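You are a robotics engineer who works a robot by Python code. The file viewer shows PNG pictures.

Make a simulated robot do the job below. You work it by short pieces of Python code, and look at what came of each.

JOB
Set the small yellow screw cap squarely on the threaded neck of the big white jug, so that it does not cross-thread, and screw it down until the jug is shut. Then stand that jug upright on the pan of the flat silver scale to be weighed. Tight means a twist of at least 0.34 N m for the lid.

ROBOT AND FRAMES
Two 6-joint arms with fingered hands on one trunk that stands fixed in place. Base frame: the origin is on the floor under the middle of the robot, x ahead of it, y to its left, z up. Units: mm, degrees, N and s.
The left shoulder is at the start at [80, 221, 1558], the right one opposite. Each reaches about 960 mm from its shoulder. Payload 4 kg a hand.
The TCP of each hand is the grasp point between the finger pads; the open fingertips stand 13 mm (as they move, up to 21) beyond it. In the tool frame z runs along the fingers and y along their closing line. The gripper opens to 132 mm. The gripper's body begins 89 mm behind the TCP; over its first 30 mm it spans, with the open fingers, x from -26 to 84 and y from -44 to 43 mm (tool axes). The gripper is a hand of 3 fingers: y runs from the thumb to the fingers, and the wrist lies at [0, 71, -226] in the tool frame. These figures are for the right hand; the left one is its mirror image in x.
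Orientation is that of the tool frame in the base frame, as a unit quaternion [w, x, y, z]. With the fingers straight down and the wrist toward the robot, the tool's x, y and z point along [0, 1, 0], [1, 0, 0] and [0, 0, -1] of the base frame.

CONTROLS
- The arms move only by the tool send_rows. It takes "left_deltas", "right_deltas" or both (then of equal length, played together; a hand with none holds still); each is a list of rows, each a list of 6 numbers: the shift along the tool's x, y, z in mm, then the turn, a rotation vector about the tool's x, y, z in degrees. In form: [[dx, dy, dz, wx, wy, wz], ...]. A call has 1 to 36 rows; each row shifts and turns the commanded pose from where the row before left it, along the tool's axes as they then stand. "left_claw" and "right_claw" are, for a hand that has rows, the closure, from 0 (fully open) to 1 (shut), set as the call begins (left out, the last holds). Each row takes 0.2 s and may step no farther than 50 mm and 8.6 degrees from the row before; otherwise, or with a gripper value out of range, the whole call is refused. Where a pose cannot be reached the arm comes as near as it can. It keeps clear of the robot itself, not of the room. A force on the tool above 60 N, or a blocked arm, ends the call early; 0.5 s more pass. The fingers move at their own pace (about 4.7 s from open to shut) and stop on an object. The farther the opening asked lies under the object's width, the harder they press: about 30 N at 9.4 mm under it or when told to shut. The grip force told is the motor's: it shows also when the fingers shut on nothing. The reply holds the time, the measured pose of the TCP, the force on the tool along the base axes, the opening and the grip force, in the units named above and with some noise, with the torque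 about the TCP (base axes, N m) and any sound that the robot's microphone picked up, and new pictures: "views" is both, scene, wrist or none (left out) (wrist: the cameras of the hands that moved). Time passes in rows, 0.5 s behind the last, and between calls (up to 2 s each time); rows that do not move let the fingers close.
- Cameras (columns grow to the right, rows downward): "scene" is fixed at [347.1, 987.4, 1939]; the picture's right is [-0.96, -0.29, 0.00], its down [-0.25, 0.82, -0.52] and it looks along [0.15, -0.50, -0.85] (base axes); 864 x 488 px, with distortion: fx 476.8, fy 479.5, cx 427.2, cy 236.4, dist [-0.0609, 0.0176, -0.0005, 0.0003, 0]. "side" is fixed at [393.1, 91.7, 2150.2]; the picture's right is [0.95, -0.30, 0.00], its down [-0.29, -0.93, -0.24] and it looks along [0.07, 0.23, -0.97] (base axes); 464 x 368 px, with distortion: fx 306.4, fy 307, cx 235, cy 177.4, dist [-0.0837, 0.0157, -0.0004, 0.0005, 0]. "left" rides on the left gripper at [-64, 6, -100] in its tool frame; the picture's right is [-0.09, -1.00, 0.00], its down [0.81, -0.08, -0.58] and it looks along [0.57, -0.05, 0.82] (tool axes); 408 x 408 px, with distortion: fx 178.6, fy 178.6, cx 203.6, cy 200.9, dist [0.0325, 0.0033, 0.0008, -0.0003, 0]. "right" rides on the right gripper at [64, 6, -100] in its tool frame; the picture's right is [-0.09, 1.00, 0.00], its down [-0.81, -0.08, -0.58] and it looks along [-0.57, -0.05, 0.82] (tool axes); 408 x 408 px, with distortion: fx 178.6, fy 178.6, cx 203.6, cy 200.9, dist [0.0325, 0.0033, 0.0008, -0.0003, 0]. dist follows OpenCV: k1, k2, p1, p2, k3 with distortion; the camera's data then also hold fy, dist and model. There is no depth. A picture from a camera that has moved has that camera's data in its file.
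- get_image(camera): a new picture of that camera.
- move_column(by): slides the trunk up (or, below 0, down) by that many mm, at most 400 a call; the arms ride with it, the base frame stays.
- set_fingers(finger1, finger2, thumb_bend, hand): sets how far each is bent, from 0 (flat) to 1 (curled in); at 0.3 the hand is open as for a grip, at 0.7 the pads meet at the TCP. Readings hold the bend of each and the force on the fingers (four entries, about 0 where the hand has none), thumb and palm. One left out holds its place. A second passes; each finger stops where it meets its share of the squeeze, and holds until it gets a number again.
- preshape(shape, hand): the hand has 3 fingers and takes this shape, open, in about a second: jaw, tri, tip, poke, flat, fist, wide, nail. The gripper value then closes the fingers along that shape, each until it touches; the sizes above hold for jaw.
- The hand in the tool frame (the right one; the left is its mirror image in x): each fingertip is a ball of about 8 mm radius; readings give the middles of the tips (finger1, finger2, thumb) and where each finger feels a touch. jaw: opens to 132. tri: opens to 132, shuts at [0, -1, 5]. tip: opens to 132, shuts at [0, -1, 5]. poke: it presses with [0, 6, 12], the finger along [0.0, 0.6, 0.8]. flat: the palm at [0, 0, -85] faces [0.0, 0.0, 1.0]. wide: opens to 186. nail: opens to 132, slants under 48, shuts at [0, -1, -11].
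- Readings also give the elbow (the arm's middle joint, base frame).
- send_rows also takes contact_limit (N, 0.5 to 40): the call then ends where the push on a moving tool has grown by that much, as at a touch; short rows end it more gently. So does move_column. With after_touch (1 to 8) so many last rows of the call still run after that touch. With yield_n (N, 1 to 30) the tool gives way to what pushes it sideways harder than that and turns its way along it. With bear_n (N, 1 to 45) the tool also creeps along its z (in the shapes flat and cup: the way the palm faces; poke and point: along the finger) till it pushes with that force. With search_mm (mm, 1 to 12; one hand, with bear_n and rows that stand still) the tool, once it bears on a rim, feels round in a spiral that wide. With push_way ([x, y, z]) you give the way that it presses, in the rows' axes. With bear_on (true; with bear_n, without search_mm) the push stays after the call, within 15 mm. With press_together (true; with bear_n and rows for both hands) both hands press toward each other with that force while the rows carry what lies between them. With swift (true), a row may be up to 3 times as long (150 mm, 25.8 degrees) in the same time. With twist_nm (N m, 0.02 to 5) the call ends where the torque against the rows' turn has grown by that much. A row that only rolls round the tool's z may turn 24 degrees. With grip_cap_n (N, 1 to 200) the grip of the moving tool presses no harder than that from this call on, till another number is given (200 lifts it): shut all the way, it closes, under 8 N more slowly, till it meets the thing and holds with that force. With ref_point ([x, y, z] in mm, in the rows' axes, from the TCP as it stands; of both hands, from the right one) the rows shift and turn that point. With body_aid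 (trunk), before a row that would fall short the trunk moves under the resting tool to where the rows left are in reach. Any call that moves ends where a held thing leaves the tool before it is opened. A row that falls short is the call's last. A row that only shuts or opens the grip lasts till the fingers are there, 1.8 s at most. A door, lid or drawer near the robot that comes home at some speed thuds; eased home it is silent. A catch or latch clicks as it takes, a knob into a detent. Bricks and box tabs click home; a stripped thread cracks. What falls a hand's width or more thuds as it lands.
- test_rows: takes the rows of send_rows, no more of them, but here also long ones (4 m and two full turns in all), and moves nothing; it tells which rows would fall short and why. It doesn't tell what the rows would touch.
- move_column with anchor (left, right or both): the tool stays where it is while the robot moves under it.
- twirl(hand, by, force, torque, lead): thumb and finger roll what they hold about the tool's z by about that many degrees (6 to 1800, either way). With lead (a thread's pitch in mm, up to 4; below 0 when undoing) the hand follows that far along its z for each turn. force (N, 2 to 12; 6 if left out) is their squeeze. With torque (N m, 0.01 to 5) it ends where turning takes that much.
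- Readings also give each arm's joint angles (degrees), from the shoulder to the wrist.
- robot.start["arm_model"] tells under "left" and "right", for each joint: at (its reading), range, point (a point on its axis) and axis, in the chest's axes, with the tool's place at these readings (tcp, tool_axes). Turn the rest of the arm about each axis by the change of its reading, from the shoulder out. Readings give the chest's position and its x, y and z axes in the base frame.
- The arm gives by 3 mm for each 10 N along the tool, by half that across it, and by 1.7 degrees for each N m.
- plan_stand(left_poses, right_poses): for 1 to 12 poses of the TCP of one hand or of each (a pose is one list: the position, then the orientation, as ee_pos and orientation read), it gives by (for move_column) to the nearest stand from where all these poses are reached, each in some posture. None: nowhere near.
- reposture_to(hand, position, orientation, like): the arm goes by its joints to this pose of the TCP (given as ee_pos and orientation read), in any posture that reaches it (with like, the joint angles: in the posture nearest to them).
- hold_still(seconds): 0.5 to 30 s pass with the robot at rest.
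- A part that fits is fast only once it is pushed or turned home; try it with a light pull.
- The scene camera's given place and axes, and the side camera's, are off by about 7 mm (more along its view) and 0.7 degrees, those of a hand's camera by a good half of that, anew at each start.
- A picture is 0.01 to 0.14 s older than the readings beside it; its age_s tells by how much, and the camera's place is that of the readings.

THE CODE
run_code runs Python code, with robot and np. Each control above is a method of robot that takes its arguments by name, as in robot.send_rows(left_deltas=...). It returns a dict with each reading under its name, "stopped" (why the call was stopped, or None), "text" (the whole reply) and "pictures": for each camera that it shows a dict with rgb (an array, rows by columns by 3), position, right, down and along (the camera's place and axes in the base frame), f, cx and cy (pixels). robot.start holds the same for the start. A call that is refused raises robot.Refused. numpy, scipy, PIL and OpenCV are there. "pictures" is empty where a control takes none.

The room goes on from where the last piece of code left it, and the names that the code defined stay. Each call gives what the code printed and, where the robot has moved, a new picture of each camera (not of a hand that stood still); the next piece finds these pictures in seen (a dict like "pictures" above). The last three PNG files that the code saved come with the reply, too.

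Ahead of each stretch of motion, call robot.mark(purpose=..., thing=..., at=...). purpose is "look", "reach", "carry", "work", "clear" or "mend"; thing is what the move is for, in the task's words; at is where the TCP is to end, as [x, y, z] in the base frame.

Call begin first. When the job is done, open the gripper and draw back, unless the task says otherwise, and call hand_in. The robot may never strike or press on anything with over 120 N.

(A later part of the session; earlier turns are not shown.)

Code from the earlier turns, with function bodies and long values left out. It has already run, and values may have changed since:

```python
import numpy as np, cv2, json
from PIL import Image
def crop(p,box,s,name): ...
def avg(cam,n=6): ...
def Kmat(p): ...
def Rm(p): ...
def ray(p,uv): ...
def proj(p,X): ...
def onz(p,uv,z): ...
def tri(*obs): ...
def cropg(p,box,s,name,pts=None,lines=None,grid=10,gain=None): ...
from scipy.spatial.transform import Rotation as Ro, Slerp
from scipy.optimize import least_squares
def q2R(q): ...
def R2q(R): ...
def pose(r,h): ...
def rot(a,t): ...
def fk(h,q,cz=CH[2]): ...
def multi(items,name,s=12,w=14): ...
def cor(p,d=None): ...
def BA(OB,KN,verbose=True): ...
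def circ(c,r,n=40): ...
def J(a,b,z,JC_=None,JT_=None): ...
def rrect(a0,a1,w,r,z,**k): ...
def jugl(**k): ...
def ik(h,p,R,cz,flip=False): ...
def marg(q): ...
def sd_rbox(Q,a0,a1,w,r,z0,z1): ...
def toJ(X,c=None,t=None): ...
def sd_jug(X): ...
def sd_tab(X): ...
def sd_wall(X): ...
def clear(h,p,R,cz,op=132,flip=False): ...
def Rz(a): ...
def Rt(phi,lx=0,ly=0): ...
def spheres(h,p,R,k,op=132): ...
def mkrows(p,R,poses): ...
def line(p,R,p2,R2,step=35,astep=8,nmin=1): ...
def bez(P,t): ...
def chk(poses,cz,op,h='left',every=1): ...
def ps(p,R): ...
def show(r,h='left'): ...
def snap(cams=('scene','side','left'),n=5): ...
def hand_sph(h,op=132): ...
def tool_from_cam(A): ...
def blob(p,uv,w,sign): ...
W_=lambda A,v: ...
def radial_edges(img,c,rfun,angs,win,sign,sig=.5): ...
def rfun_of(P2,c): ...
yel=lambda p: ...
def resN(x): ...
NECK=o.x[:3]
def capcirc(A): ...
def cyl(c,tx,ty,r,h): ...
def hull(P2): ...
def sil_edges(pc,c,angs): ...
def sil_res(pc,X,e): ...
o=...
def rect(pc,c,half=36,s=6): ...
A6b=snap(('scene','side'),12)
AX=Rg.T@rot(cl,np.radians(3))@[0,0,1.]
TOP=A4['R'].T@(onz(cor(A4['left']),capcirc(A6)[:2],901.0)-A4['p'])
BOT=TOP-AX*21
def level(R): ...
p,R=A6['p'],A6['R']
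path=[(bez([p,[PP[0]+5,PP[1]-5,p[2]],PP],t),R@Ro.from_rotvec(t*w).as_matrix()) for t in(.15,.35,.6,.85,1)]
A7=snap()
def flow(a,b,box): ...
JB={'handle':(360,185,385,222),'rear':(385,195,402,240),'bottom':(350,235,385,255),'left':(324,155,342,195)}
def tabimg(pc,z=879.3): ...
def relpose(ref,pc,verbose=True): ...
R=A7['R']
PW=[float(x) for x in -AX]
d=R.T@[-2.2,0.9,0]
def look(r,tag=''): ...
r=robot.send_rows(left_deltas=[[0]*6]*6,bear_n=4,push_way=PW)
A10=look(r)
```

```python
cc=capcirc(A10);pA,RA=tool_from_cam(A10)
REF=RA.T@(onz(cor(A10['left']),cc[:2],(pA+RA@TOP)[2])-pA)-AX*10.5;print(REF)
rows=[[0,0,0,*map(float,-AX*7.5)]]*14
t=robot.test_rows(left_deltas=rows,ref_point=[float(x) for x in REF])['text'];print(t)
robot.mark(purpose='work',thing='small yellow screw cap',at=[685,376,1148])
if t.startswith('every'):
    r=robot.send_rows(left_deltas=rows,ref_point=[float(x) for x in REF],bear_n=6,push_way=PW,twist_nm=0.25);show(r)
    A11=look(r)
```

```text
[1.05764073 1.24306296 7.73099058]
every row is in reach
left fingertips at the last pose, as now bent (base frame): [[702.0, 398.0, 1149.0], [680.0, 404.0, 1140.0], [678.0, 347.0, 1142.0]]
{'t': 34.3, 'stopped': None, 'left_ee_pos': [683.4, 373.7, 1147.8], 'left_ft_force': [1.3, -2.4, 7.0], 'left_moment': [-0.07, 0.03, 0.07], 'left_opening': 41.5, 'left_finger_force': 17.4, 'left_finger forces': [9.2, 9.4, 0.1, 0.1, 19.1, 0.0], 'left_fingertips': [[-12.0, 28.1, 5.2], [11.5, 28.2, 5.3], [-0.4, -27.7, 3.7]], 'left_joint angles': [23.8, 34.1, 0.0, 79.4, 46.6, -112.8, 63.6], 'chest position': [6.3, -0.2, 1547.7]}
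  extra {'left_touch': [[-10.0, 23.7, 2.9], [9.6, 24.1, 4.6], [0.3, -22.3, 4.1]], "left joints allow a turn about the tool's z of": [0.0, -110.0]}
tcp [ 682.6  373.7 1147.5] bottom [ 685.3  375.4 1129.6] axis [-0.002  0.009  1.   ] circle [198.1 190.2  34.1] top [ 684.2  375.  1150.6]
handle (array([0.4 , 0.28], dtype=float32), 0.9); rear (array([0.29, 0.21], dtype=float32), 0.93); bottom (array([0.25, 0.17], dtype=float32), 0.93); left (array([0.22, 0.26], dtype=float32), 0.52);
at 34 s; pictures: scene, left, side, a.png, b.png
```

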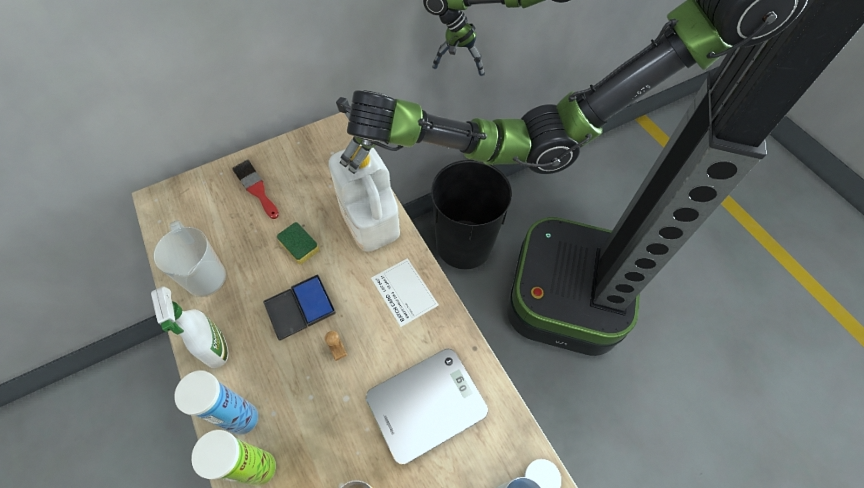

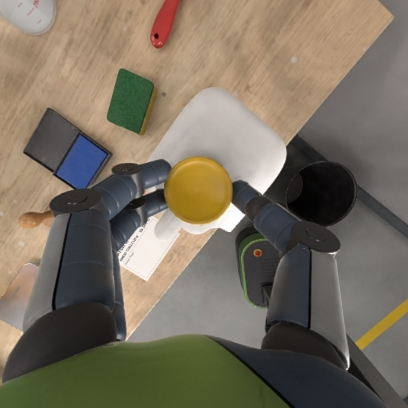

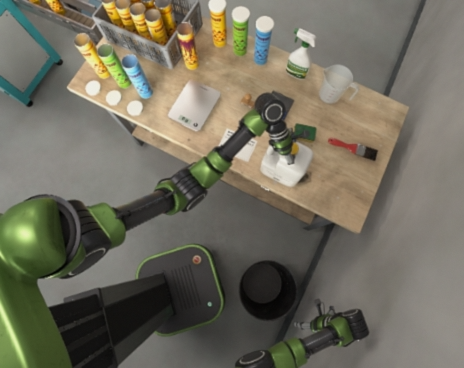

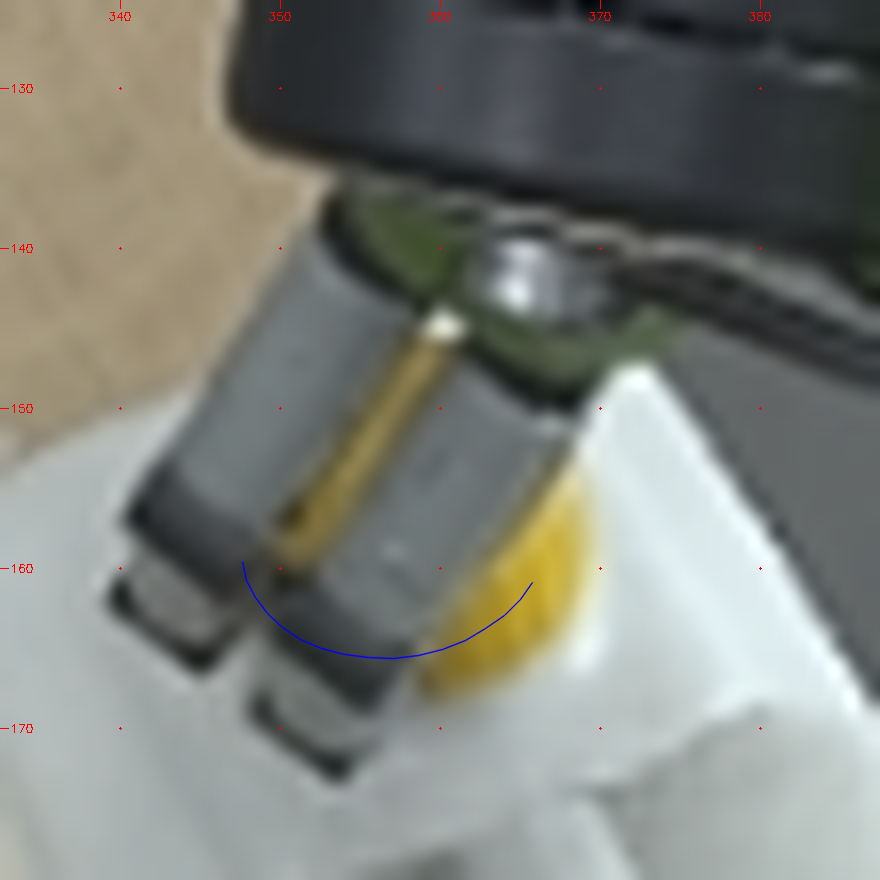

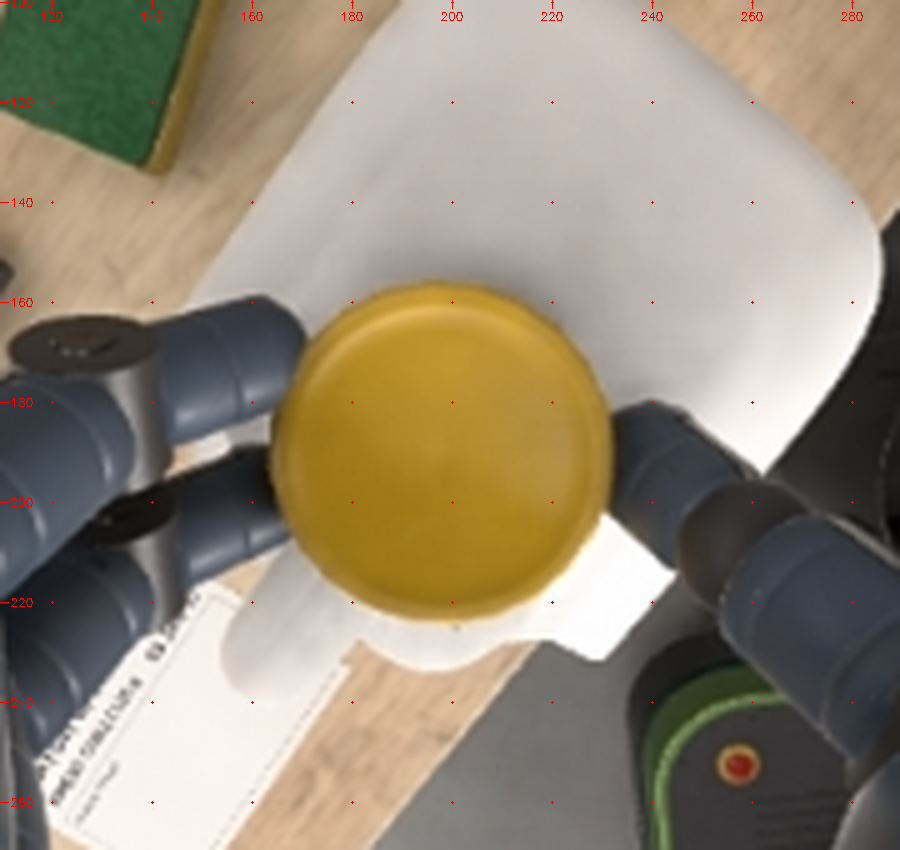

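```python
CC=np.array([684.7,375.6,1140.8]);GT=np.array([0,0.6,4.5])
for phi in(186,184,182,95,90,85,80):
    R_=Rt(phi);k=clear('left',CC-R_@GT,R_,1547,60);print(phi,k['q'].round(0))
p,R=A11['p'],A11['R'];c0=p+R@GT
# present orientation as yaw and lean
o=least_squares(lambda x:Ro.from_matrix(Rt(*x).T@R).as_rotvec(),[78,-4,-24]);g0=o.x;print(g0)
g1=np.array([183.,0,0]);path=[]
for t in np.arange(1,15)/14:
    R_=Rt(*(g0+(g1-g0)*t));path.append((c0+(CC-c0)*t-R_@GT,R_))
chk(path,1547,62,every=3)
rows=[[0]*6]+mkrows(p,R,path);t=robot.test_rows(left_deltas=rows)['text'];print(t)
if t.startswith('every'):
    r=robot.send_rows(left_deltas=rows,left_claw=0.54);show(r)
    A12=snap();A12['p'],A12['R']=tool_from_cam(A12);print(A12['p'],path[-1][0],A12['R'][:,2])
    L=[circ(CC+[0,0,10],22.8),circ(CC-[0,0,11],22.8)]
    cropg(cor(A12['scene']),(333,125,388,180),16,'a.png',lines=L)
    cropg(cor(A12['left']),(110,100,290,270),5,'b.png',grid=20,lines=L)
```

```text
Traceback (most recent call last):
  File "code32", line 4, in <module>
    R_=Rt(phi);k=clear('left',CC-R_@GT,R_,1547,60);print(phi,k['q'].round(0))
                 ~~~~~^^^^^^^^^^^^^^^^^^^^^^^^^^^^
  File "code9", line 59, in clear
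    k=ik(h,p,R,cz,flip)
  File "code9", line 14, in ik
    t=R@A7
      ~^~~
ValueError: matmul: Input operand 1 does not have enough dimensions (has 0, gufunc core with signature (n?,k),(k,m?)->(n?,m?) requires 1)
at 34 s; pictures: none, as the robot has not moved
```

```python
A7snap=A7;A7=np.array([0,-0.6428,0.766])
for phi in(186,184,182,95,90,85,80):
    R_=Rt(phi);k=clear('left',CC-R_@GT,R_,1547,60);print(phi,k['q'].round(0))
p,R=A11['p'],A11['R'];c0=p+R@GT
o=least_squares(lambda x:Ro.from_matrix(Rt(*x).T@R).as_rotvec(),[78,-4,-24]);g0=o.x;print(g0)
g1=np.array([183.,0,0]);path=[]
for t in np.arange(1,15)/14:
    R_=Rt(*(g0+(g1-g0)*t));path.append((c0+(CC-c0)*t-R_@GT,R_))
chk(path,1547,62,every=3)
rows=[[0]*6]+mkrows(p,R,path);t=robot.test_rows(left_deltas=rows)['text'];print(t)
if t.startswith('every'):
    r=robot.send_rows(left_deltas=rows,left_claw=0.54);show(r)
    A12=snap();A12['p'],A12['R']=tool_from_cam(A12);print(A12['p'],path[-1][0],A12['R'][:,2])
    L=[circ(CC+[0,0,10],22.8),circ(CC-[0,0,11],22.8)]
    cropg(cor(A12['scene']),(333,125,388,180),16,'a.png',lines=L)
    cropg(cor(A12['left']),(110,100,290,270),5,'b.png',grid=20,lines=L)
```

```text
186 [ 15.  32.   0.  85.   6. -77. 171.]
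184 [ 16.  32.   0.  84.   8. -77. 169.]
182 [ 16.  32.   0.  84.   9. -78. 167.]
95 [  21.   46.    0.   59.   42. -112.   88.]
90 [  20.   48.    0.   56.   41. -114.   84.]
85 [  20.   49.    0.   54.   40. -116.   79.]
80 [  20.   50.    0.   51.   39. -118.   74.]
[ 77.5894344   -3.2832638  -24.00843612]
0 [ 683.  374. 1147.] ([23.0, 33.0, 0.0, 81.0, 45.0, -109.0, 71.0], 'D', 597, 'jug', 10, 'tab', 253, 'wall', 434)
3 [ 684.  373. 1147.] ([20.0, 32.0, 0.0, 84.0, 39.0, -99.0, 93.0], 'D', 584, 'jug', 10, 'tab', 253, 'wall', 412)
6 [ 684.  374. 1147.] ([18.0, 32.0, 0.0, 85.0, 31.0, -90.0, 115.0], 'D', 582, 'jug', 10, 'tab', 253, 'wall', 400)
9 [ 685.  374. 1146.] ([17.0, 32.0, 0.0, 84.0, 22.0, -83.0, 138.0], 'D', 583, 'jug', 10, 'tab', 253, 'wall', 400)
12 [ 685.  375. 1145.] ([16.0, 32.0, 0.0, 84.0, 12.0, -79.0, 161.0], 'D', 584, 'jug', 11, 'tab', 253, 'wall', 413)
13 [ 685.  376. 1145.] ([16.0, 32.0, 0.0, 84.0, 8.0, -78.0, 168.0], 'D', 583, 'jug', 11, 'tab', 253, 'wall', 419)
every row is in reach
left fingertips at the last pose, as now bent (base frame): [[657.0, 386.0, 1137.0], [659.0, 362.0, 1137.0], [714.0, 377.0, 1139.0]]
{'t': 40.1, 'stopped': None, 'left_ee_pos': [685.6, 375.7, 1140.7], 'left_ft_force': [-0.1, 0.8, 0.8], 'left_moment': [0.01, 0.01, -0.02], 'left_opening': 59.9, 'left_finger_force': 0.1, 'left_finger forces': [0.0, 0.0, 0.0, 0.0, 0.0, 0.1], 'left_fingertips': [[-11.0, 38.2, 5.3], [11.8, 38.2, 5.0], [-0.4, -39.3, 4.5]], 'left_joint angles': [15.9, 31.5, 0.0, 85.6, 8.4, -77.6, 167.9], 'chest position': [6.6, 0.4, 1547.7]}
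  extra {"left joints allow a turn about the tool's z of": [90.0, 0.0]}
[ 686.29102647  376.52552004 1141.86812533] [ 685.29917772  375.63140157 1145.3       ] [ 0.00241939  0.00716231 -0.99997142]
at 40 s; pictures: scene, left, side, a.png, b.png
```

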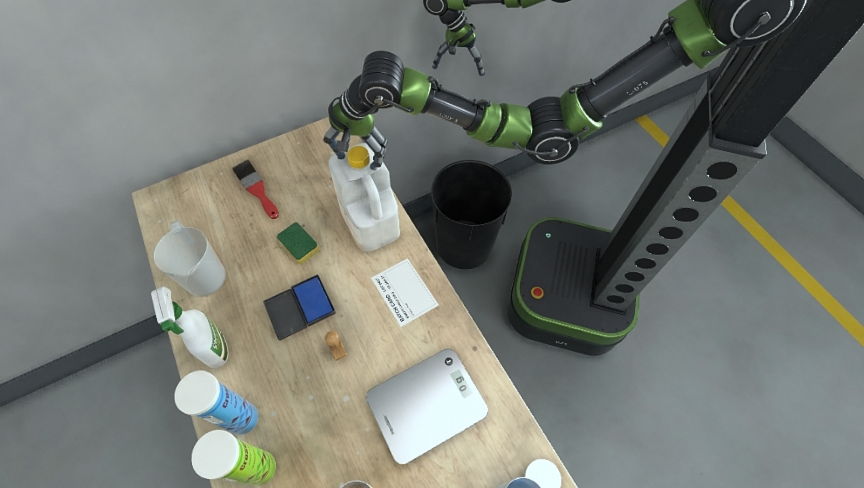

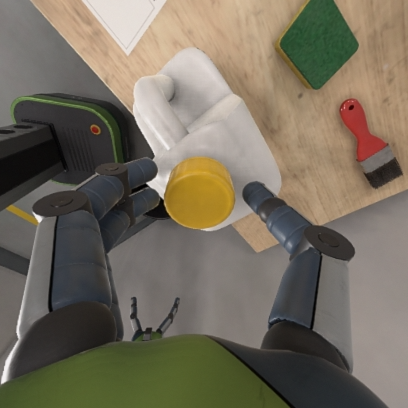

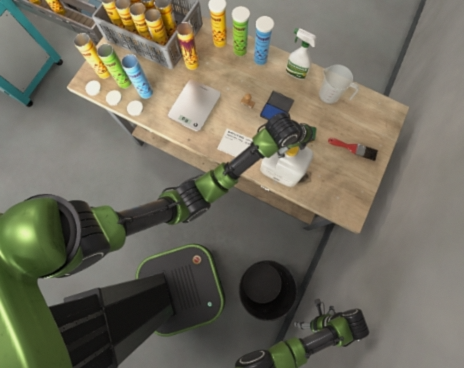

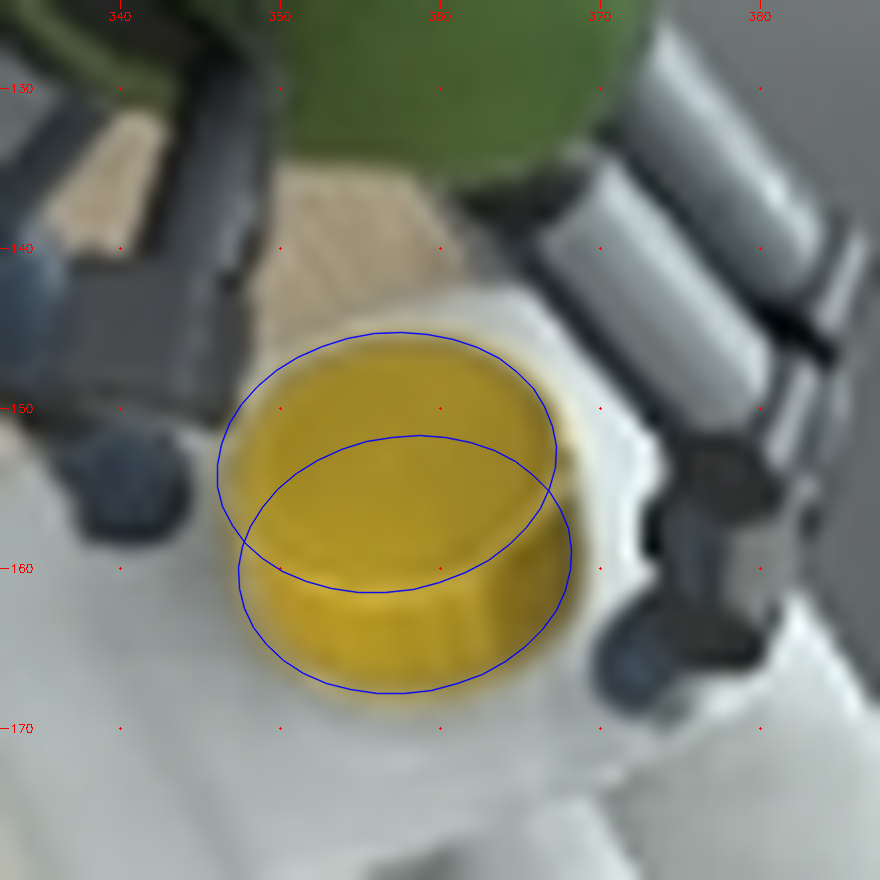

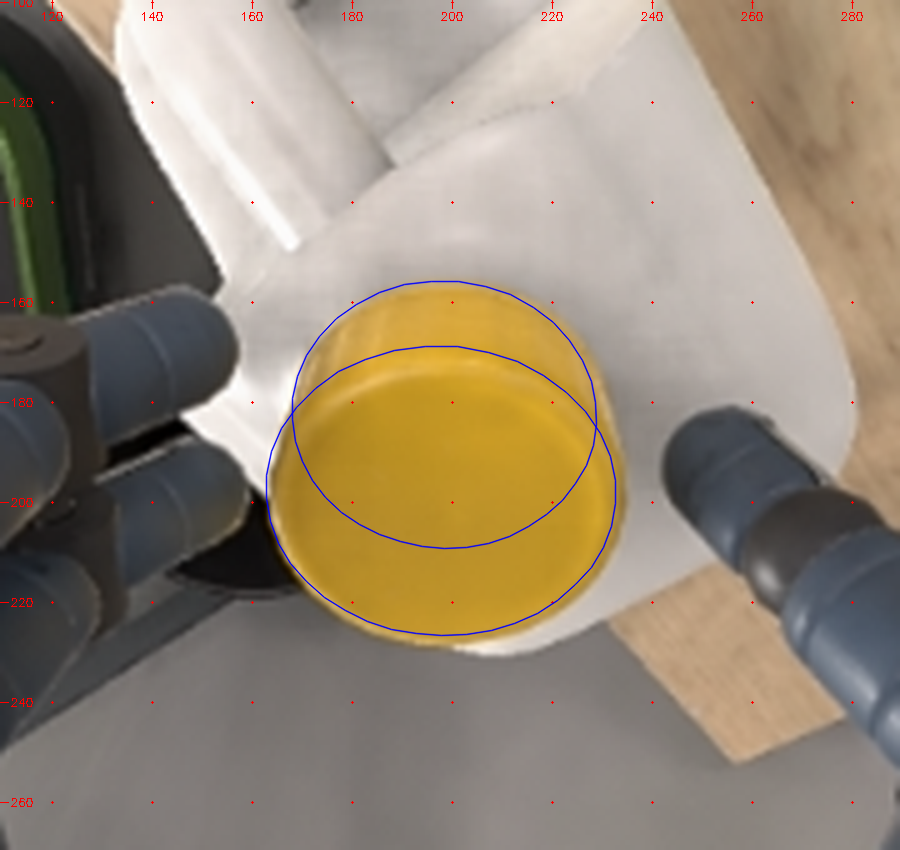

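```python
R=A12['R']
r=robot.send_rows(left_deltas=[[*(R.T@[-0.4,-1.0,3.8]),0,0,0],[0]*6,[0]*6],left_claw=1.0,grip_cap_n=22);show(r)
pa,Ra=pose(r,'left')
def yaw(R): return np.degrees(np.arctan2(R[1,1],R[0,1]))%360
def axis_ref(r):
    T=np.array(r['left_fingertips']);y=(T[:2,1].mean()+T[2,1])/2+1.1;return [0,float(np.clip(y,-1,2)),4.5]
rows=[[0,0,0,0,0,93/9]]*9
print(robot.test_rows(left_deltas=rows)['text'],axis_ref(r))
r=robot.send_rows(left_deltas=rows,ref_point=axis_ref(r),bear_n=7,twist_nm=0.25);show(r)
turned=105+yaw(Ra)-yaw(pose(r,'left')[1]);print('turned',turned)
def jugchk():
    A=snap(('scene','side'),3)
    for k,b in JB.items():
        try: print(k,flow(A6b['scene'],A['scene'],b),end='; ')
        except Exception: print(k,'?',end='; ')
    print();return A
A13=jugchk()
```

```text
{'t': 41.3, 'stopped': None, 'left_ee_pos': [685.1, 374.8, 1145.4], 'left_ft_force': [0.2, -0.2, -0.3], 'left_moment': [0.0, -0.01, 0.01], 'left_opening': 42.7, 'left_finger_force': 19.9, 'left_finger forces': [0.6, 1.0, 0.0, 0.1, 1.9, 0.1], 'left_fingertips': [[-12.1, 28.2, 4.5], [12.5, 27.8, 4.4], [0.2, -30.6, 4.2]], 'left_joint angles': [15.7, 31.6, 0.0, 85.9, 8.2, -78.1, 168.2], 'chest position': [6.1, 0.3, 1547.7]}
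  extra {'left_mean force': [0.04, -0.04, 0.31], 'left_touch': [[-7.5, 22.0, 4.7], [9.4, 21.6, 4.6], [-0.2, -23.2, 4.1]], 'right_mean force': [0.16, -0.02, 0.22], "left joints allow a turn about the tool's z of": [90.0, 0.0]}
every row is in reach
left fingertips at the last pose, as now bent (base frame): [[698.0, 403.0, 1141.0], [674.0, 403.0, 1141.0], [686.0, 344.0, 1142.0]] [0, -0.20000000000000062, 4.5]
{'t': 43.7, 'stopped': None, 'left_ee_pos': [685.5, 374.8, 1144.2], 'left_ft_force': [-1.4, -1.3, 5.9], 'left_moment': [0.03, 0.04, 0.06], 'left_opening': 40.8, 'left_finger_force': 22.1, 'left_finger forces': [10.7, 11.2, 0.0, 0.0, 22.5, 0.1], 'left_fingertips': [[-12.7, 27.2, 5.2], [12.5, 27.2, 5.1], [0.3, -27.9, 2.8]], 'left_joint angles': [20.4, 47.0, 0.0, 58.0, 41.1, -114.1, 83.8], 'chest position': [5.1, 1.0, 1547.1]}
  extra {'left_touch': [[-9.1, 22.4, 5.3], [8.7, 22.6, 5.3], [-0.1, -21.3, 4.1]], "left joints allow a turn about the tool's z of": [0.0, -90.0]}
turned 197.75384652066714
handle (array([-0.69,  0.75], dtype=float32), 0.9); rear (array([-0.22,  0.01], dtype=float32), 0.9); bottom (array([-0.19,  0.65], dtype=float32), 0.91); left (array([ 0.32, -0.19], dtype=float32), 0.48);
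at 44 s; pictures: scene, left, side
```

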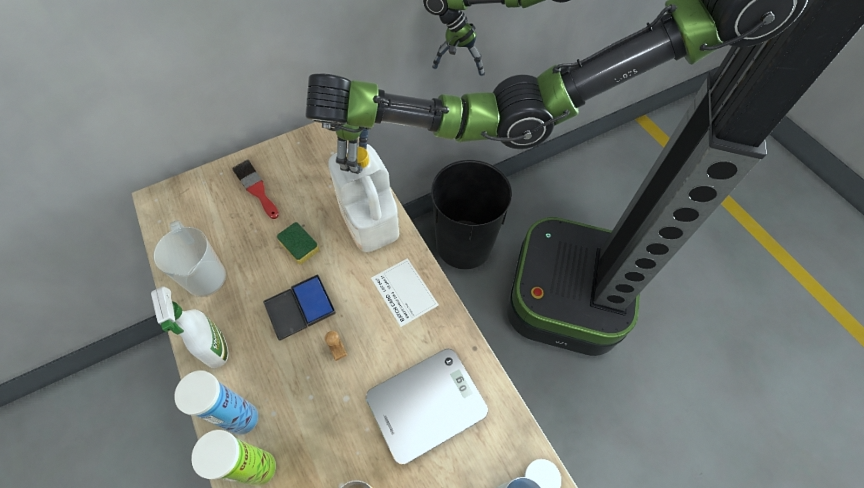

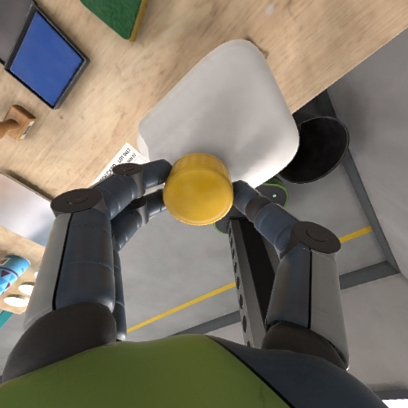

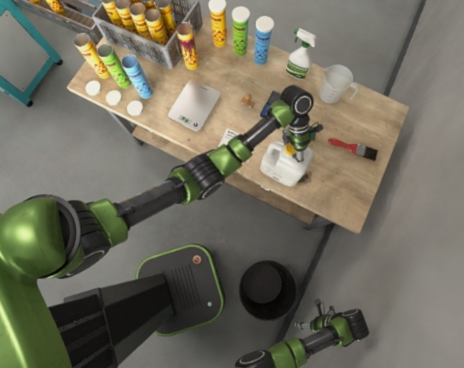

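```python
def regrip(r,lift,grip):
    p,R=pose(r,'left');back=183-yaw(R);n=int(np.ceil(back/20))
    r=robot.send_rows(left_deltas=[[0,0,-lift/2,0,0,0]]*2+[[0]*6]*2+[[0,0,0,0,0,-back/n]]*n,left_claw=0.58);show(r)
    return r
p13=np.array(r['left_ee_pos'])
p,R=pose(r,'left');back=183-yaw(R);n=5
r=robot.send_rows(left_deltas=[[0]*6]+[[0,0,-3.0/n,0,0,-back/n]]*n,left_claw=0.57);show(r)
def capoff(A):
    # top face of the cap in the hand picture: far arc, as an offset in tool x,y from the gripped position
    e=radial_edges(yel(A),(198,195),lambda a:32.5,np.arange(-15,196,6),5,-1)
    o=least_squares(lambda x:np.hypot((e[:,0]-x[0]),(e[:,1]-x[1])/.84)-x[2],[198,196,34],loss='soft_l1',f_scale=.3);return o.x
ref_px=capoff(seen['left']) ;A14=snap(('left',),3);now=capoff(A14['left']);print(ref_px,now)
```

```text
{'t': 46.3, 'stopped': None, 'left_ee_pos': [686.0, 374.4, 1144.2], 'left_ft_force': [-0.3, -0.5, -0.3], 'left_moment': [-0.01, -0.01, -0.01], 'left_opening': 56.3, 'left_finger_force': 0.0, 'left_finger forces': [0.1, 0.0, 0.1, 0.1, 0.0, 0.0], 'left_fingertips': [[-12.0, 36.4, 4.3], [12.7, 36.5, 4.6], [0.4, -37.1, 3.1]], 'left_joint angles': [15.8, 31.8, 0.0, 85.3, 8.4, -77.9, 168.3], 'chest position': [5.3, 0.2, 1547.7]}
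  extra {"left joints allow a turn about the tool's z of": [90.0, 0.0]}
[197.78269081 194.78040679  35.63784025] [199.15560252 193.49137485  35.19537545]
at 46 s; pictures: scene, left, side
```

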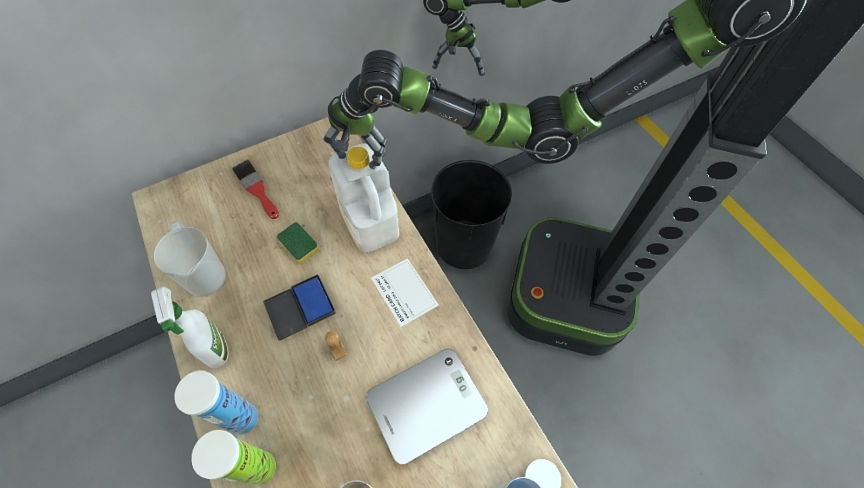

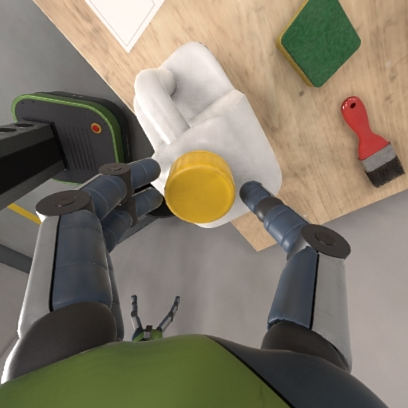

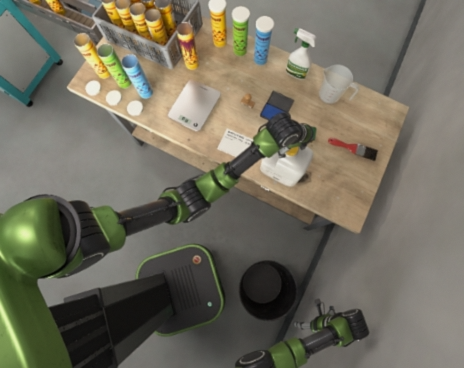

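```python
r=robot.send_rows(left_deltas=[[0,-0.4,0.8,0,0,0]]+[[0]*6]*3,left_claw=1.0,grip_cap_n=27);show(r)
pa,Ra=pose(r,'left')
r=robot.send_rows(left_deltas=[[0,0,0,0,0,x] for x in [9]*6+[7,6,6,5,5,5,5]],bear_n=15,twist_nm=0.22);show(r)
turned+=yaw(Ra)-yaw(pose(r,'left')[1]);print('turned',turned)
A15=jugchk()
```

```text
{'t': 48.8, 'stopped': None, 'left_ee_pos': [686.3, 375.9, 1140.3], 'left_ft_force': [0.7, -0.9, -1.5], 'left_moment': [0.01, 0.02, 0.06], 'left_opening': 41.1, 'left_finger_force': 26.8, 'left_finger forces': [13.9, 11.5, 0.1, 0.0, 25.8, 0.0], 'left_fingertips': [[-11.4, 28.2, 5.6], [12.3, 27.5, 5.4], [0.3, -28.9, 2.8]], 'left_joint angles': [15.7, 31.8, 0.0, 85.1, 8.3, -77.9, 168.2], 'chest position': [6.8, 1.2, 1546.8]}
  extra {'left_mean force': [1.1, -0.54, -0.25], 'left_touch': [[-11.0, 23.5, 4.7], [9.6, 22.7, 5.3], [-0.2, -22.7, 3.6]], 'right_mean force': [0.06, 0.16, 0.07], "left joints allow a turn about the tool's z of": [90.0, 0.0]}
{'t': 51.1, 'stopped': 'stopped in row 9 (left hand): the torque grew by the amount asked; the commanded pose is now the measured one', 'left_ee_pos': [688.1, 377.2, 1140.1], 'left_ft_force': [-2.0, -0.1, 3.7], 'left_moment': [0.07, 0.06, -0.06], 'left_opening': 41.7, 'left_finger_force': 26.9, 'left_finger forces': [14.0, 13.2, 0.1, 0.1, 25.4, 0.0], 'left_fingertips': [[-11.4, 28.2, 5.6], [11.9, 26.3, 3.7], [0.3, -28.9, 2.8]], 'left_joint angles': [20.7, 40.3, 0.0, 69.9, 39.3, -98.8, 109.9], 'chest position': [5.4, 0.8, 1547.6]}
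  extra {'left_touch': [[-10.0, 23.3, 5.3], [9.0, 22.5, 4.4], [0.7, -22.5, 3.6]], "left joints allow a turn about the tool's z of": [30.0, -60.0], 'stopped in row 9 (left hand)': 'the torque grew by the amount asked; the commanded pose is now the measured one'}
turned 259.87611190098846
handle ?; rear (array([ 2.48, -1.54], dtype=float32), 0.2); bottom ?; left (array([0.38, 0.07], dtype=float32), 0.76);
at 51 s; pictures: scene, left, side
```

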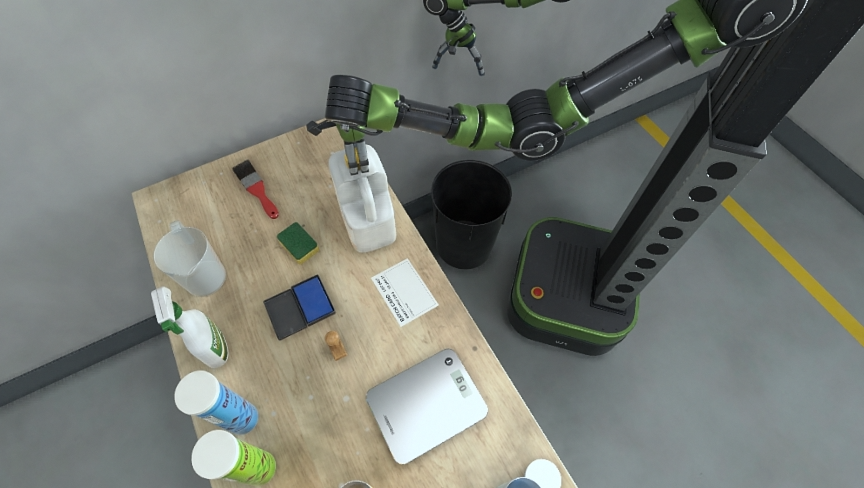

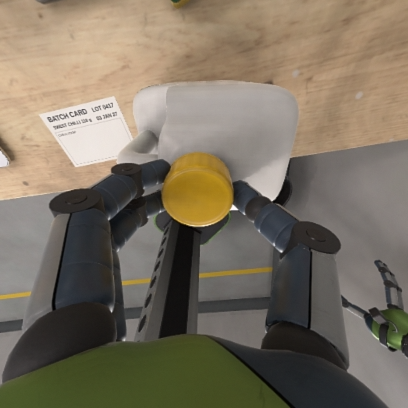

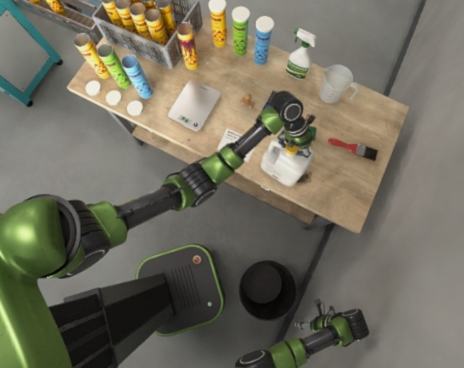

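```python
B15=snap(('left',),3)
pa,Ra=pose(r,'left')
r=robot.send_rows(left_deltas=[[0]*6]*4+[[0,0,0,0,0,2]]*6+[[0]*6]*2,bear_n=30,twist_nm=0.62,grip_cap_n=32,bear_on=True);show(r)
print('hand turned',yaw(Ra)-yaw(pose(r,'left')[1]))
A16=snap(n=3)
for k,b in JB.items():
    try: print(k,flow(A15['scene'],A16['scene'],b),end='; ')
    except Exception: print(k,'?',end='; ')
def pair(a,b,box,s,name):
    ims=[]
    for x in(a,b):
        im=Image.fromarray(np.clip(x['rgb'],0,255).astype(np.uint8)).crop(box);ims.append(np.array(im.resize((im.width*s,im.height*s),Image.LANCZOS)))
    Image.fromarray(np.hstack(ims)).save(name)
pair(A15['scene'],A16['scene'],(315,125,410,260),7,'a.png');pair(B15['left'],A16['left'],(100,60,310,250),3,'b.png')
```

```text
{'t': 55.2, 'stopped': None, 'left_ee_pos': [687.9, 377.1, 1137.4], 'left_ft_force': [-5.0, 0.4, 28.8], 'left_moment': [0.33, 0.15, 0.44], 'left_opening': 43.8, 'left_finger_force': 29.8, 'left_finger forces': [18.0, 20.8, 0.1, 0.0, 30.3, 0.0], 'left_fingertips': [[-12.6, 30.7, 4.2], [12.1, 28.8, 3.0], [-0.2, -25.7, 2.1]], 'left_joint angles': [20.7, 42.8, 0.0, 64.4, 40.5, -102.7, 99.6], 'chest position': [0.2, -1.1, 1547.9]}
  extra {'left_mean force': [-4.05, 1.2, 30.29], 'left_still pressing with': 30, 'left_touch': [[-10.0, 24.5, 4.2], [8.5, 24.0, 4.2], [-1.2, -21.6, 2.1]], 'right_mean force': [-0.12, -0.07, 0.14], "left joints allow a turn about the tool's z of": [30.0, -70.0]}
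hand turned 10.589249374689118
handle (array([-0.84,  0.57], dtype=float32), 0.95); rear (array([-0.81, -1.1 ], dtype=float32), 0.93); bottom (array([-0.46,  0.3 ], dtype=float32), 0.89); left (array([-0.13,  0.05], dtype=float32), 0.93);
at 55 s; pictures: scene, left, side, a.png, b.png
```

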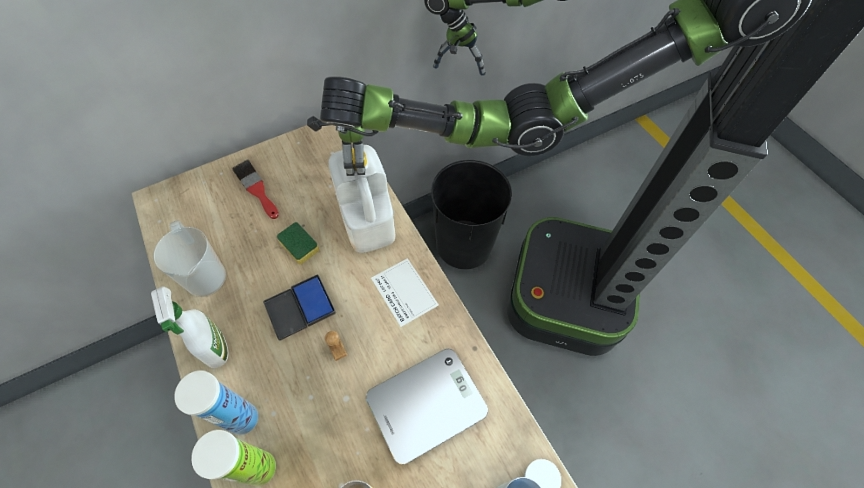

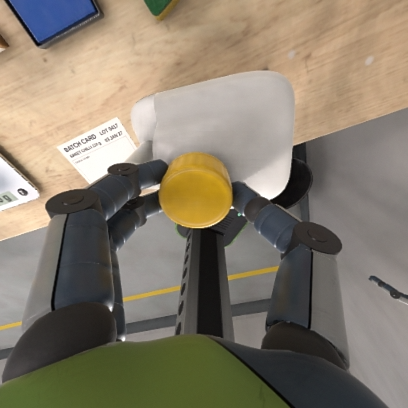

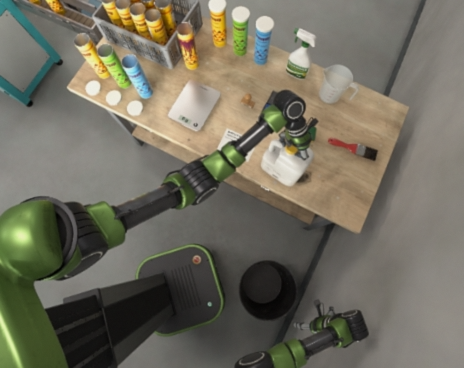

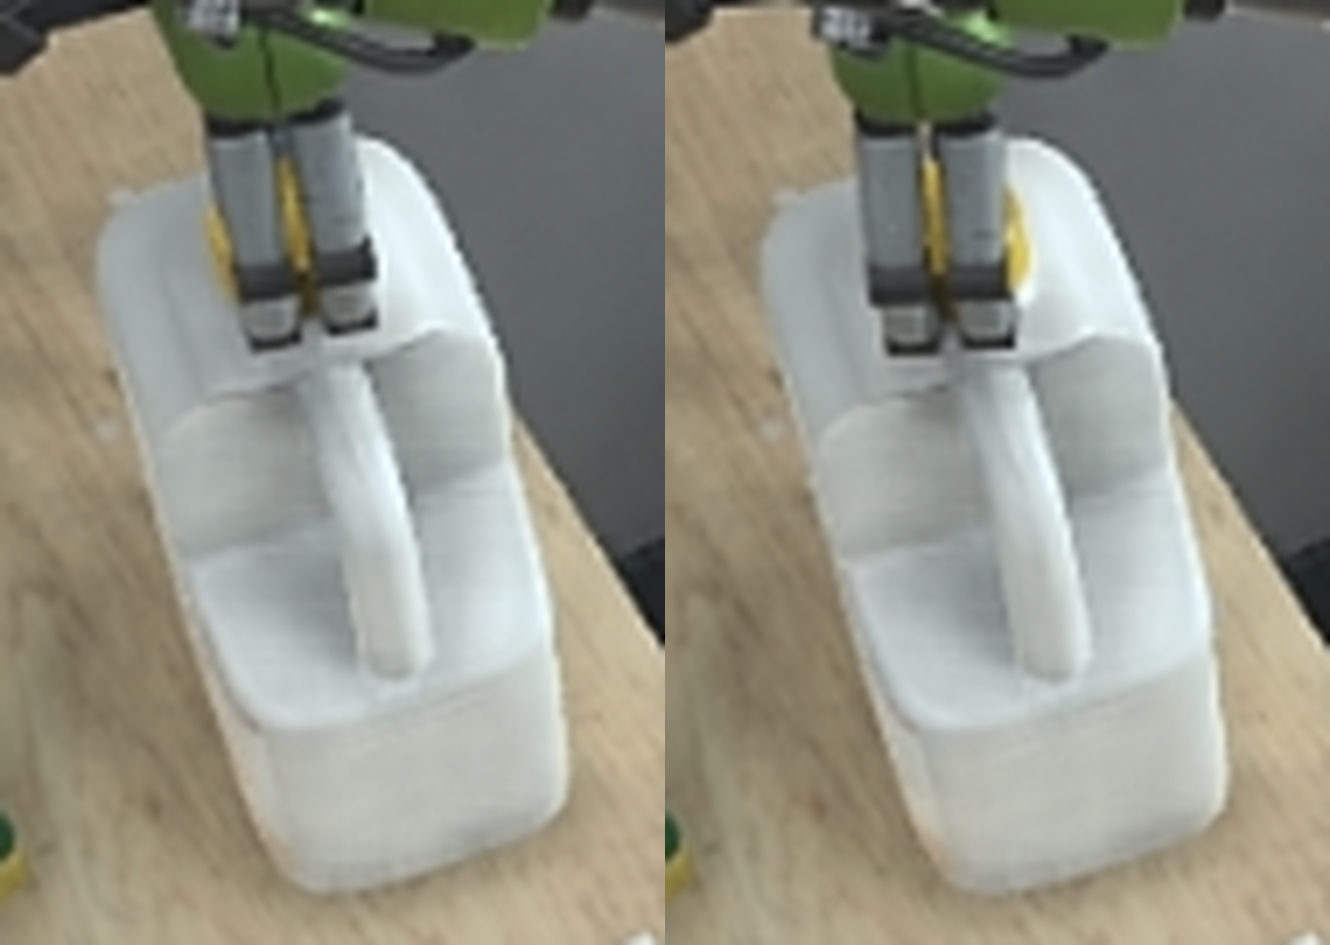

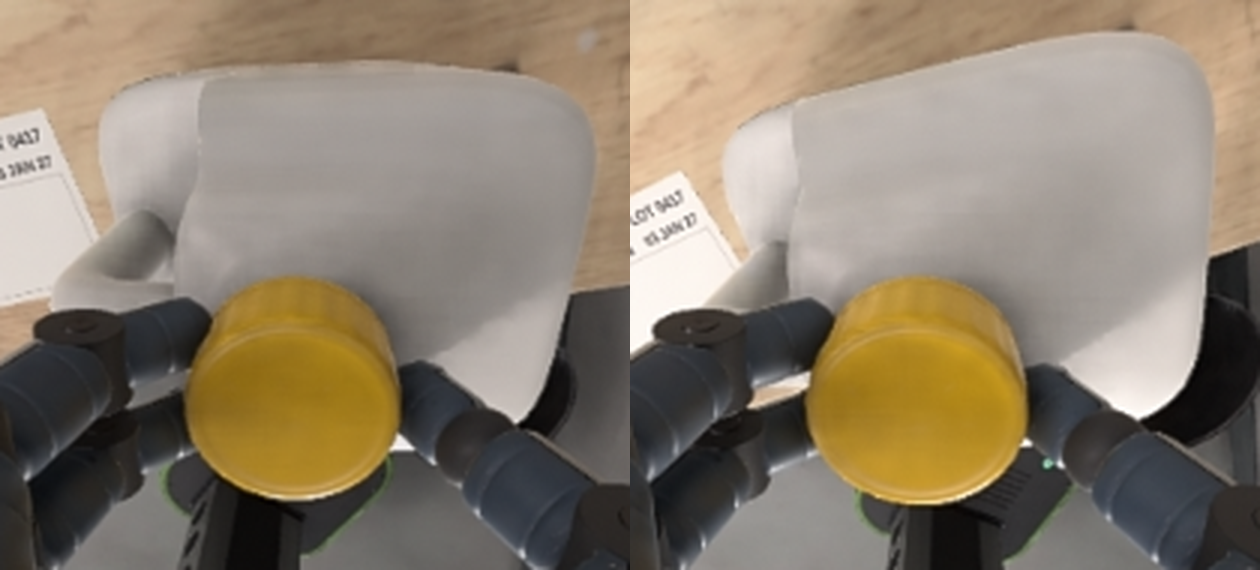

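```python
pa,Ra=pose(r,'left')
r=robot.send_rows(left_deltas=[[0,0,0,0,0,1.5]]*4+[[0]*6],bear_n=31,twist_nm=0.22,bear_on=True);show(r)
print('hand turned',yaw(Ra)-yaw(pose(r,'left')[1]),pose(r,'left')[1][:,2]);print([l for l in r['text'].split('\n') if 'sound' in l or 'heard' in l])
A17=snap(n=3);r17=r
for k,b in JB.items():
    try: print(k,flow(A16['scene'],A17['scene'],b),end='; ')
    except Exception: print(k,'?',end='; ')
pair(A16['scene'],A17['scene'],(315,125,410,260),7,'a.png');pair(A16['left'],A17['left'],(100,60,310,250),3,'b.png')
```

```text
{'t': 56.6, 'stopped': None, 'left_ee_pos': [688.9, 378.1, 1137.8], 'left_ft_force': [-4.3, 0.6, 33.4], 'left_moment': [0.38, 0.08, 0.61], 'left_opening': 44.1, 'left_finger_force': 29.6, 'left_finger forces': [18.0, 21.9, 0.0, 0.1, 30.4, 0.0], 'left_fingertips': [[-12.6, 30.7, 4.2], [12.1, 28.8, 3.0], [-0.2, -25.7, 2.1]], 'left_joint angles': [20.7, 44.3, 0.0, 61.6, 40.8, -105.4, 94.5], 'chest position': [0.0, -1.1, 1547.9]}
  extra {'left_still pressing with': 31, 'left_touch': [[-9.5, 24.6, 4.2], [8.9, 24.1, 2.8], [-0.4, -21.1, 2.2]], "left joints allow a turn about the tool's z of": [20.0, -80.0]}
hand turned 5.781665973329638 [ 0.0171178   0.02431224 -0.99955785]
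[]
handle (array([-0.85,  0.29], dtype=float32), 0.95); rear (array([-0.62, -0.73], dtype=float32), 0.93); bottom (array([-0.44,  0.21], dtype=float32), 0.9); left (array([-0.51, -0.21], dtype=float32), 0.64);
at 57 s; pictures: scene, left, side, a.png, b.png
```

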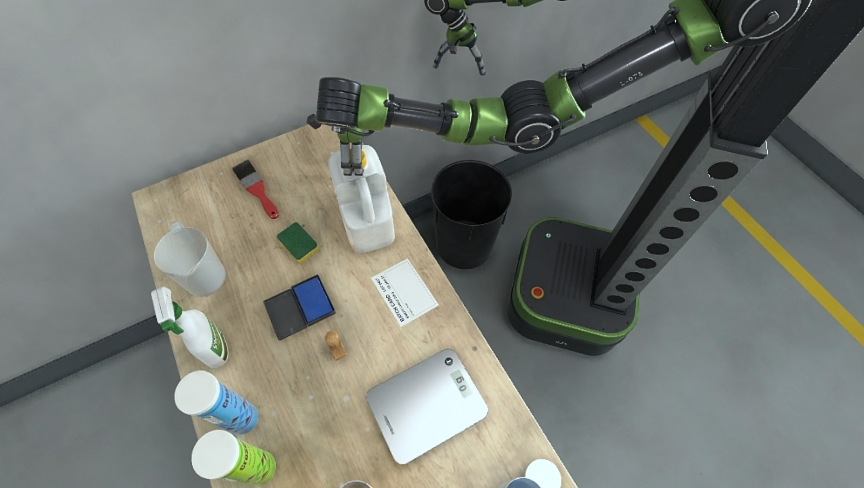

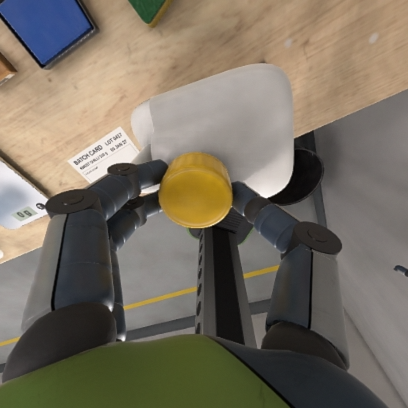

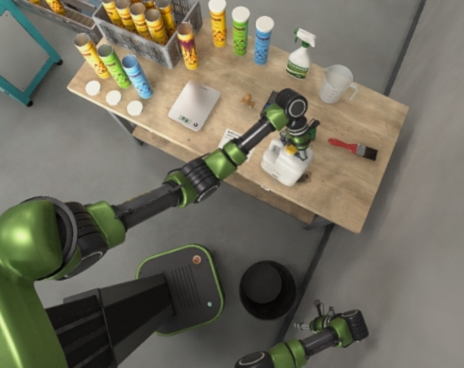

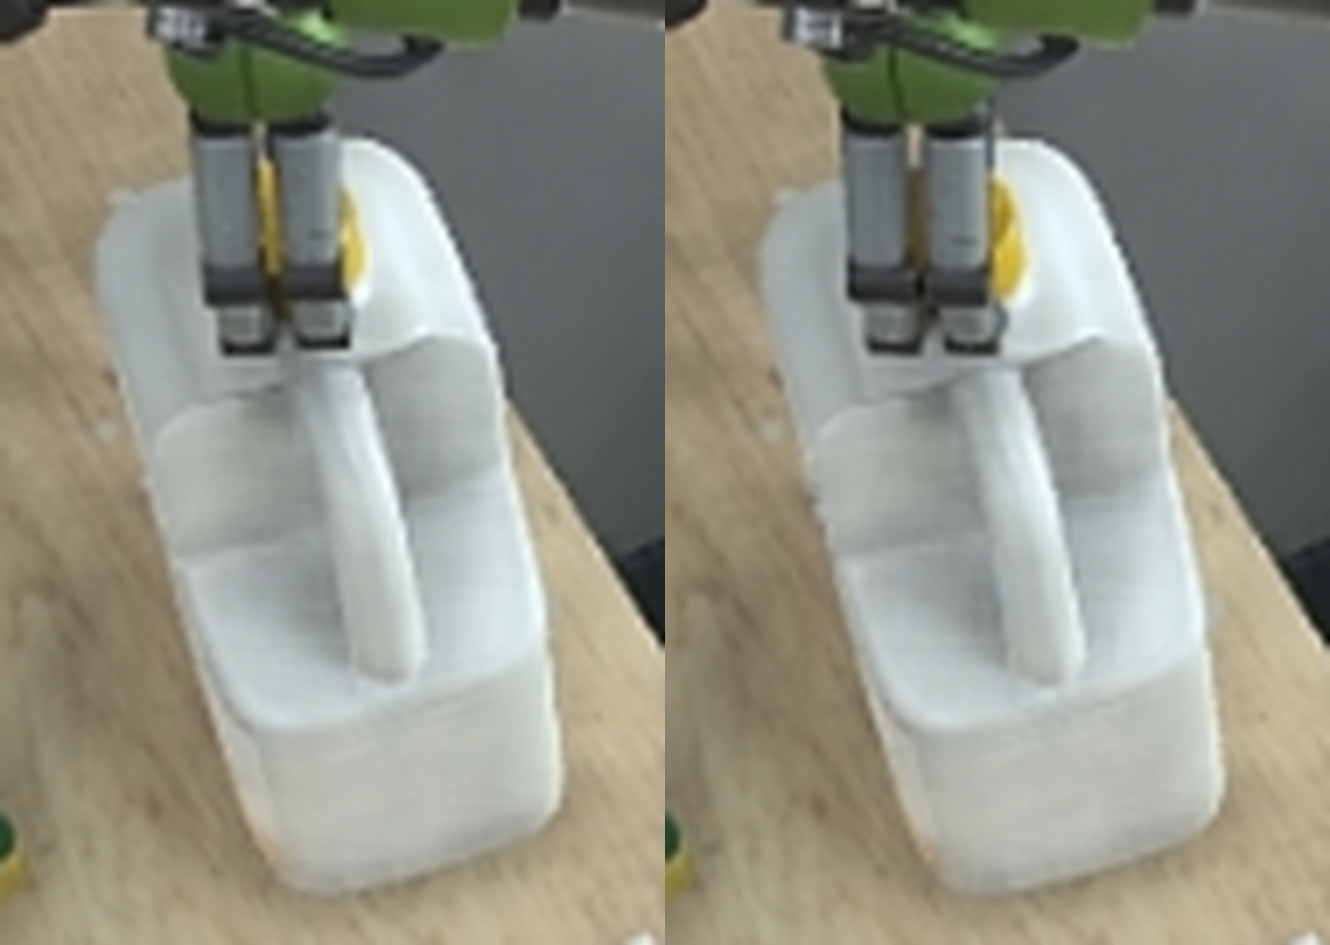

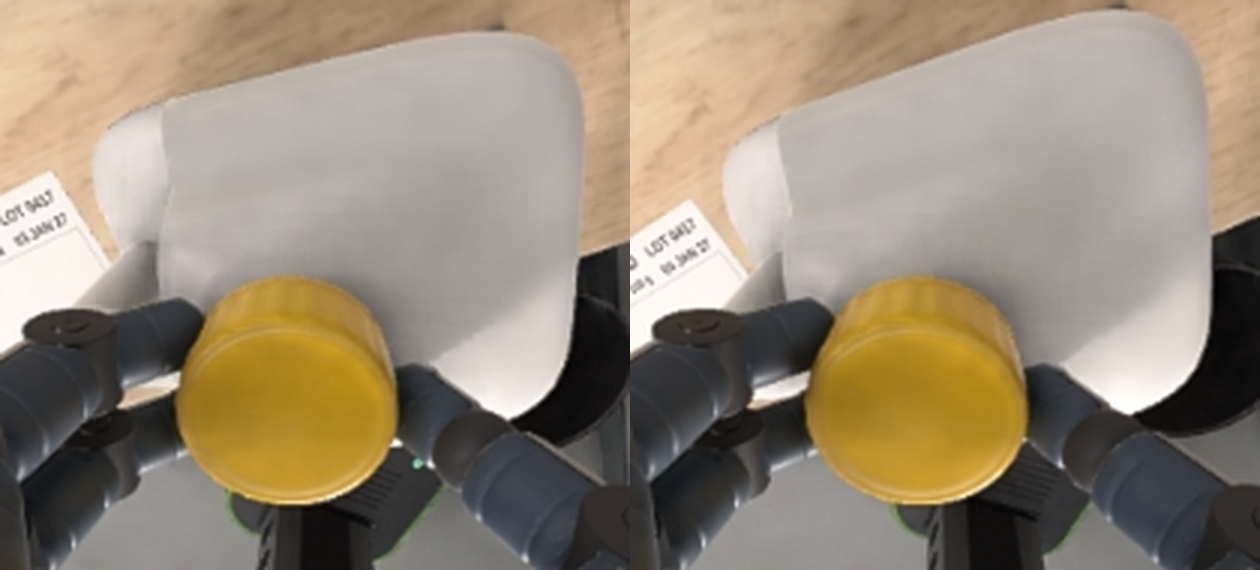

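```python
robot.mark(purpose='carry',thing='big white jug',at=[418,785,1156])
p,R=pose(r,'left');up=R.T@[0,0,1.]
r=robot.send_rows(left_deltas=[[*(up*d),0,0,0] for d in(4,5,5,6,8,10,12)]+[[0]*6]*2);show(r)
A18=snap(n=4);A18['p'],A18['R']=tool_from_cam(A18);r18=r;print(A18['p'],A18['R'][:,2],yaw(A18['R']))
pair(A17['scene'],A18['scene'],(315,115,410,260),7,'a.png');pair(A17['left'],A18['left'],(100,60,310,250),3,'b.png')
```

```text
{'t': 59.3, 'stopped': None, 'left_ee_pos': [687.7, 377.1, 1168.0], 'left_ft_force': [-0.1, -0.7, -9.2], 'left_moment': [0.07, 0.01, -0.02], 'left_opening': 42.9, 'left_finger_force': 30.2, 'left_finger forces': [15.0, 13.1, 0.1, 0.0, 27.1, 0.1], 'left_fingertips': [[-12.1, 29.6, 4.5], [11.8, 28.0, 5.6], [-0.2, -25.7, 2.1]], 'left_joint angles': [20.9, 45.3, 0.0, 65.6, 42.6, -110.7, 97.6], 'chest position': [7.6, 1.8, 1547.4]}
  extra {'left_mean force': [-0.15, -0.11, -8.69], 'left_touch': [[-9.4, 24.7, 4.9], [9.4, 24.2, 5.3], [-0.4, -21.3, 2.5]], 'right_mean force': [0.02, -0.08, 0.03], "left joints allow a turn about the tool's z of": [10.0, -80.0]}
[ 686.57538569  379.18062727 1167.48610604] [ 0.00202114  0.00939551 -0.99995382] 102.89397595948098
at 60 s; pictures: scene, left, side, a.png, b.png
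```

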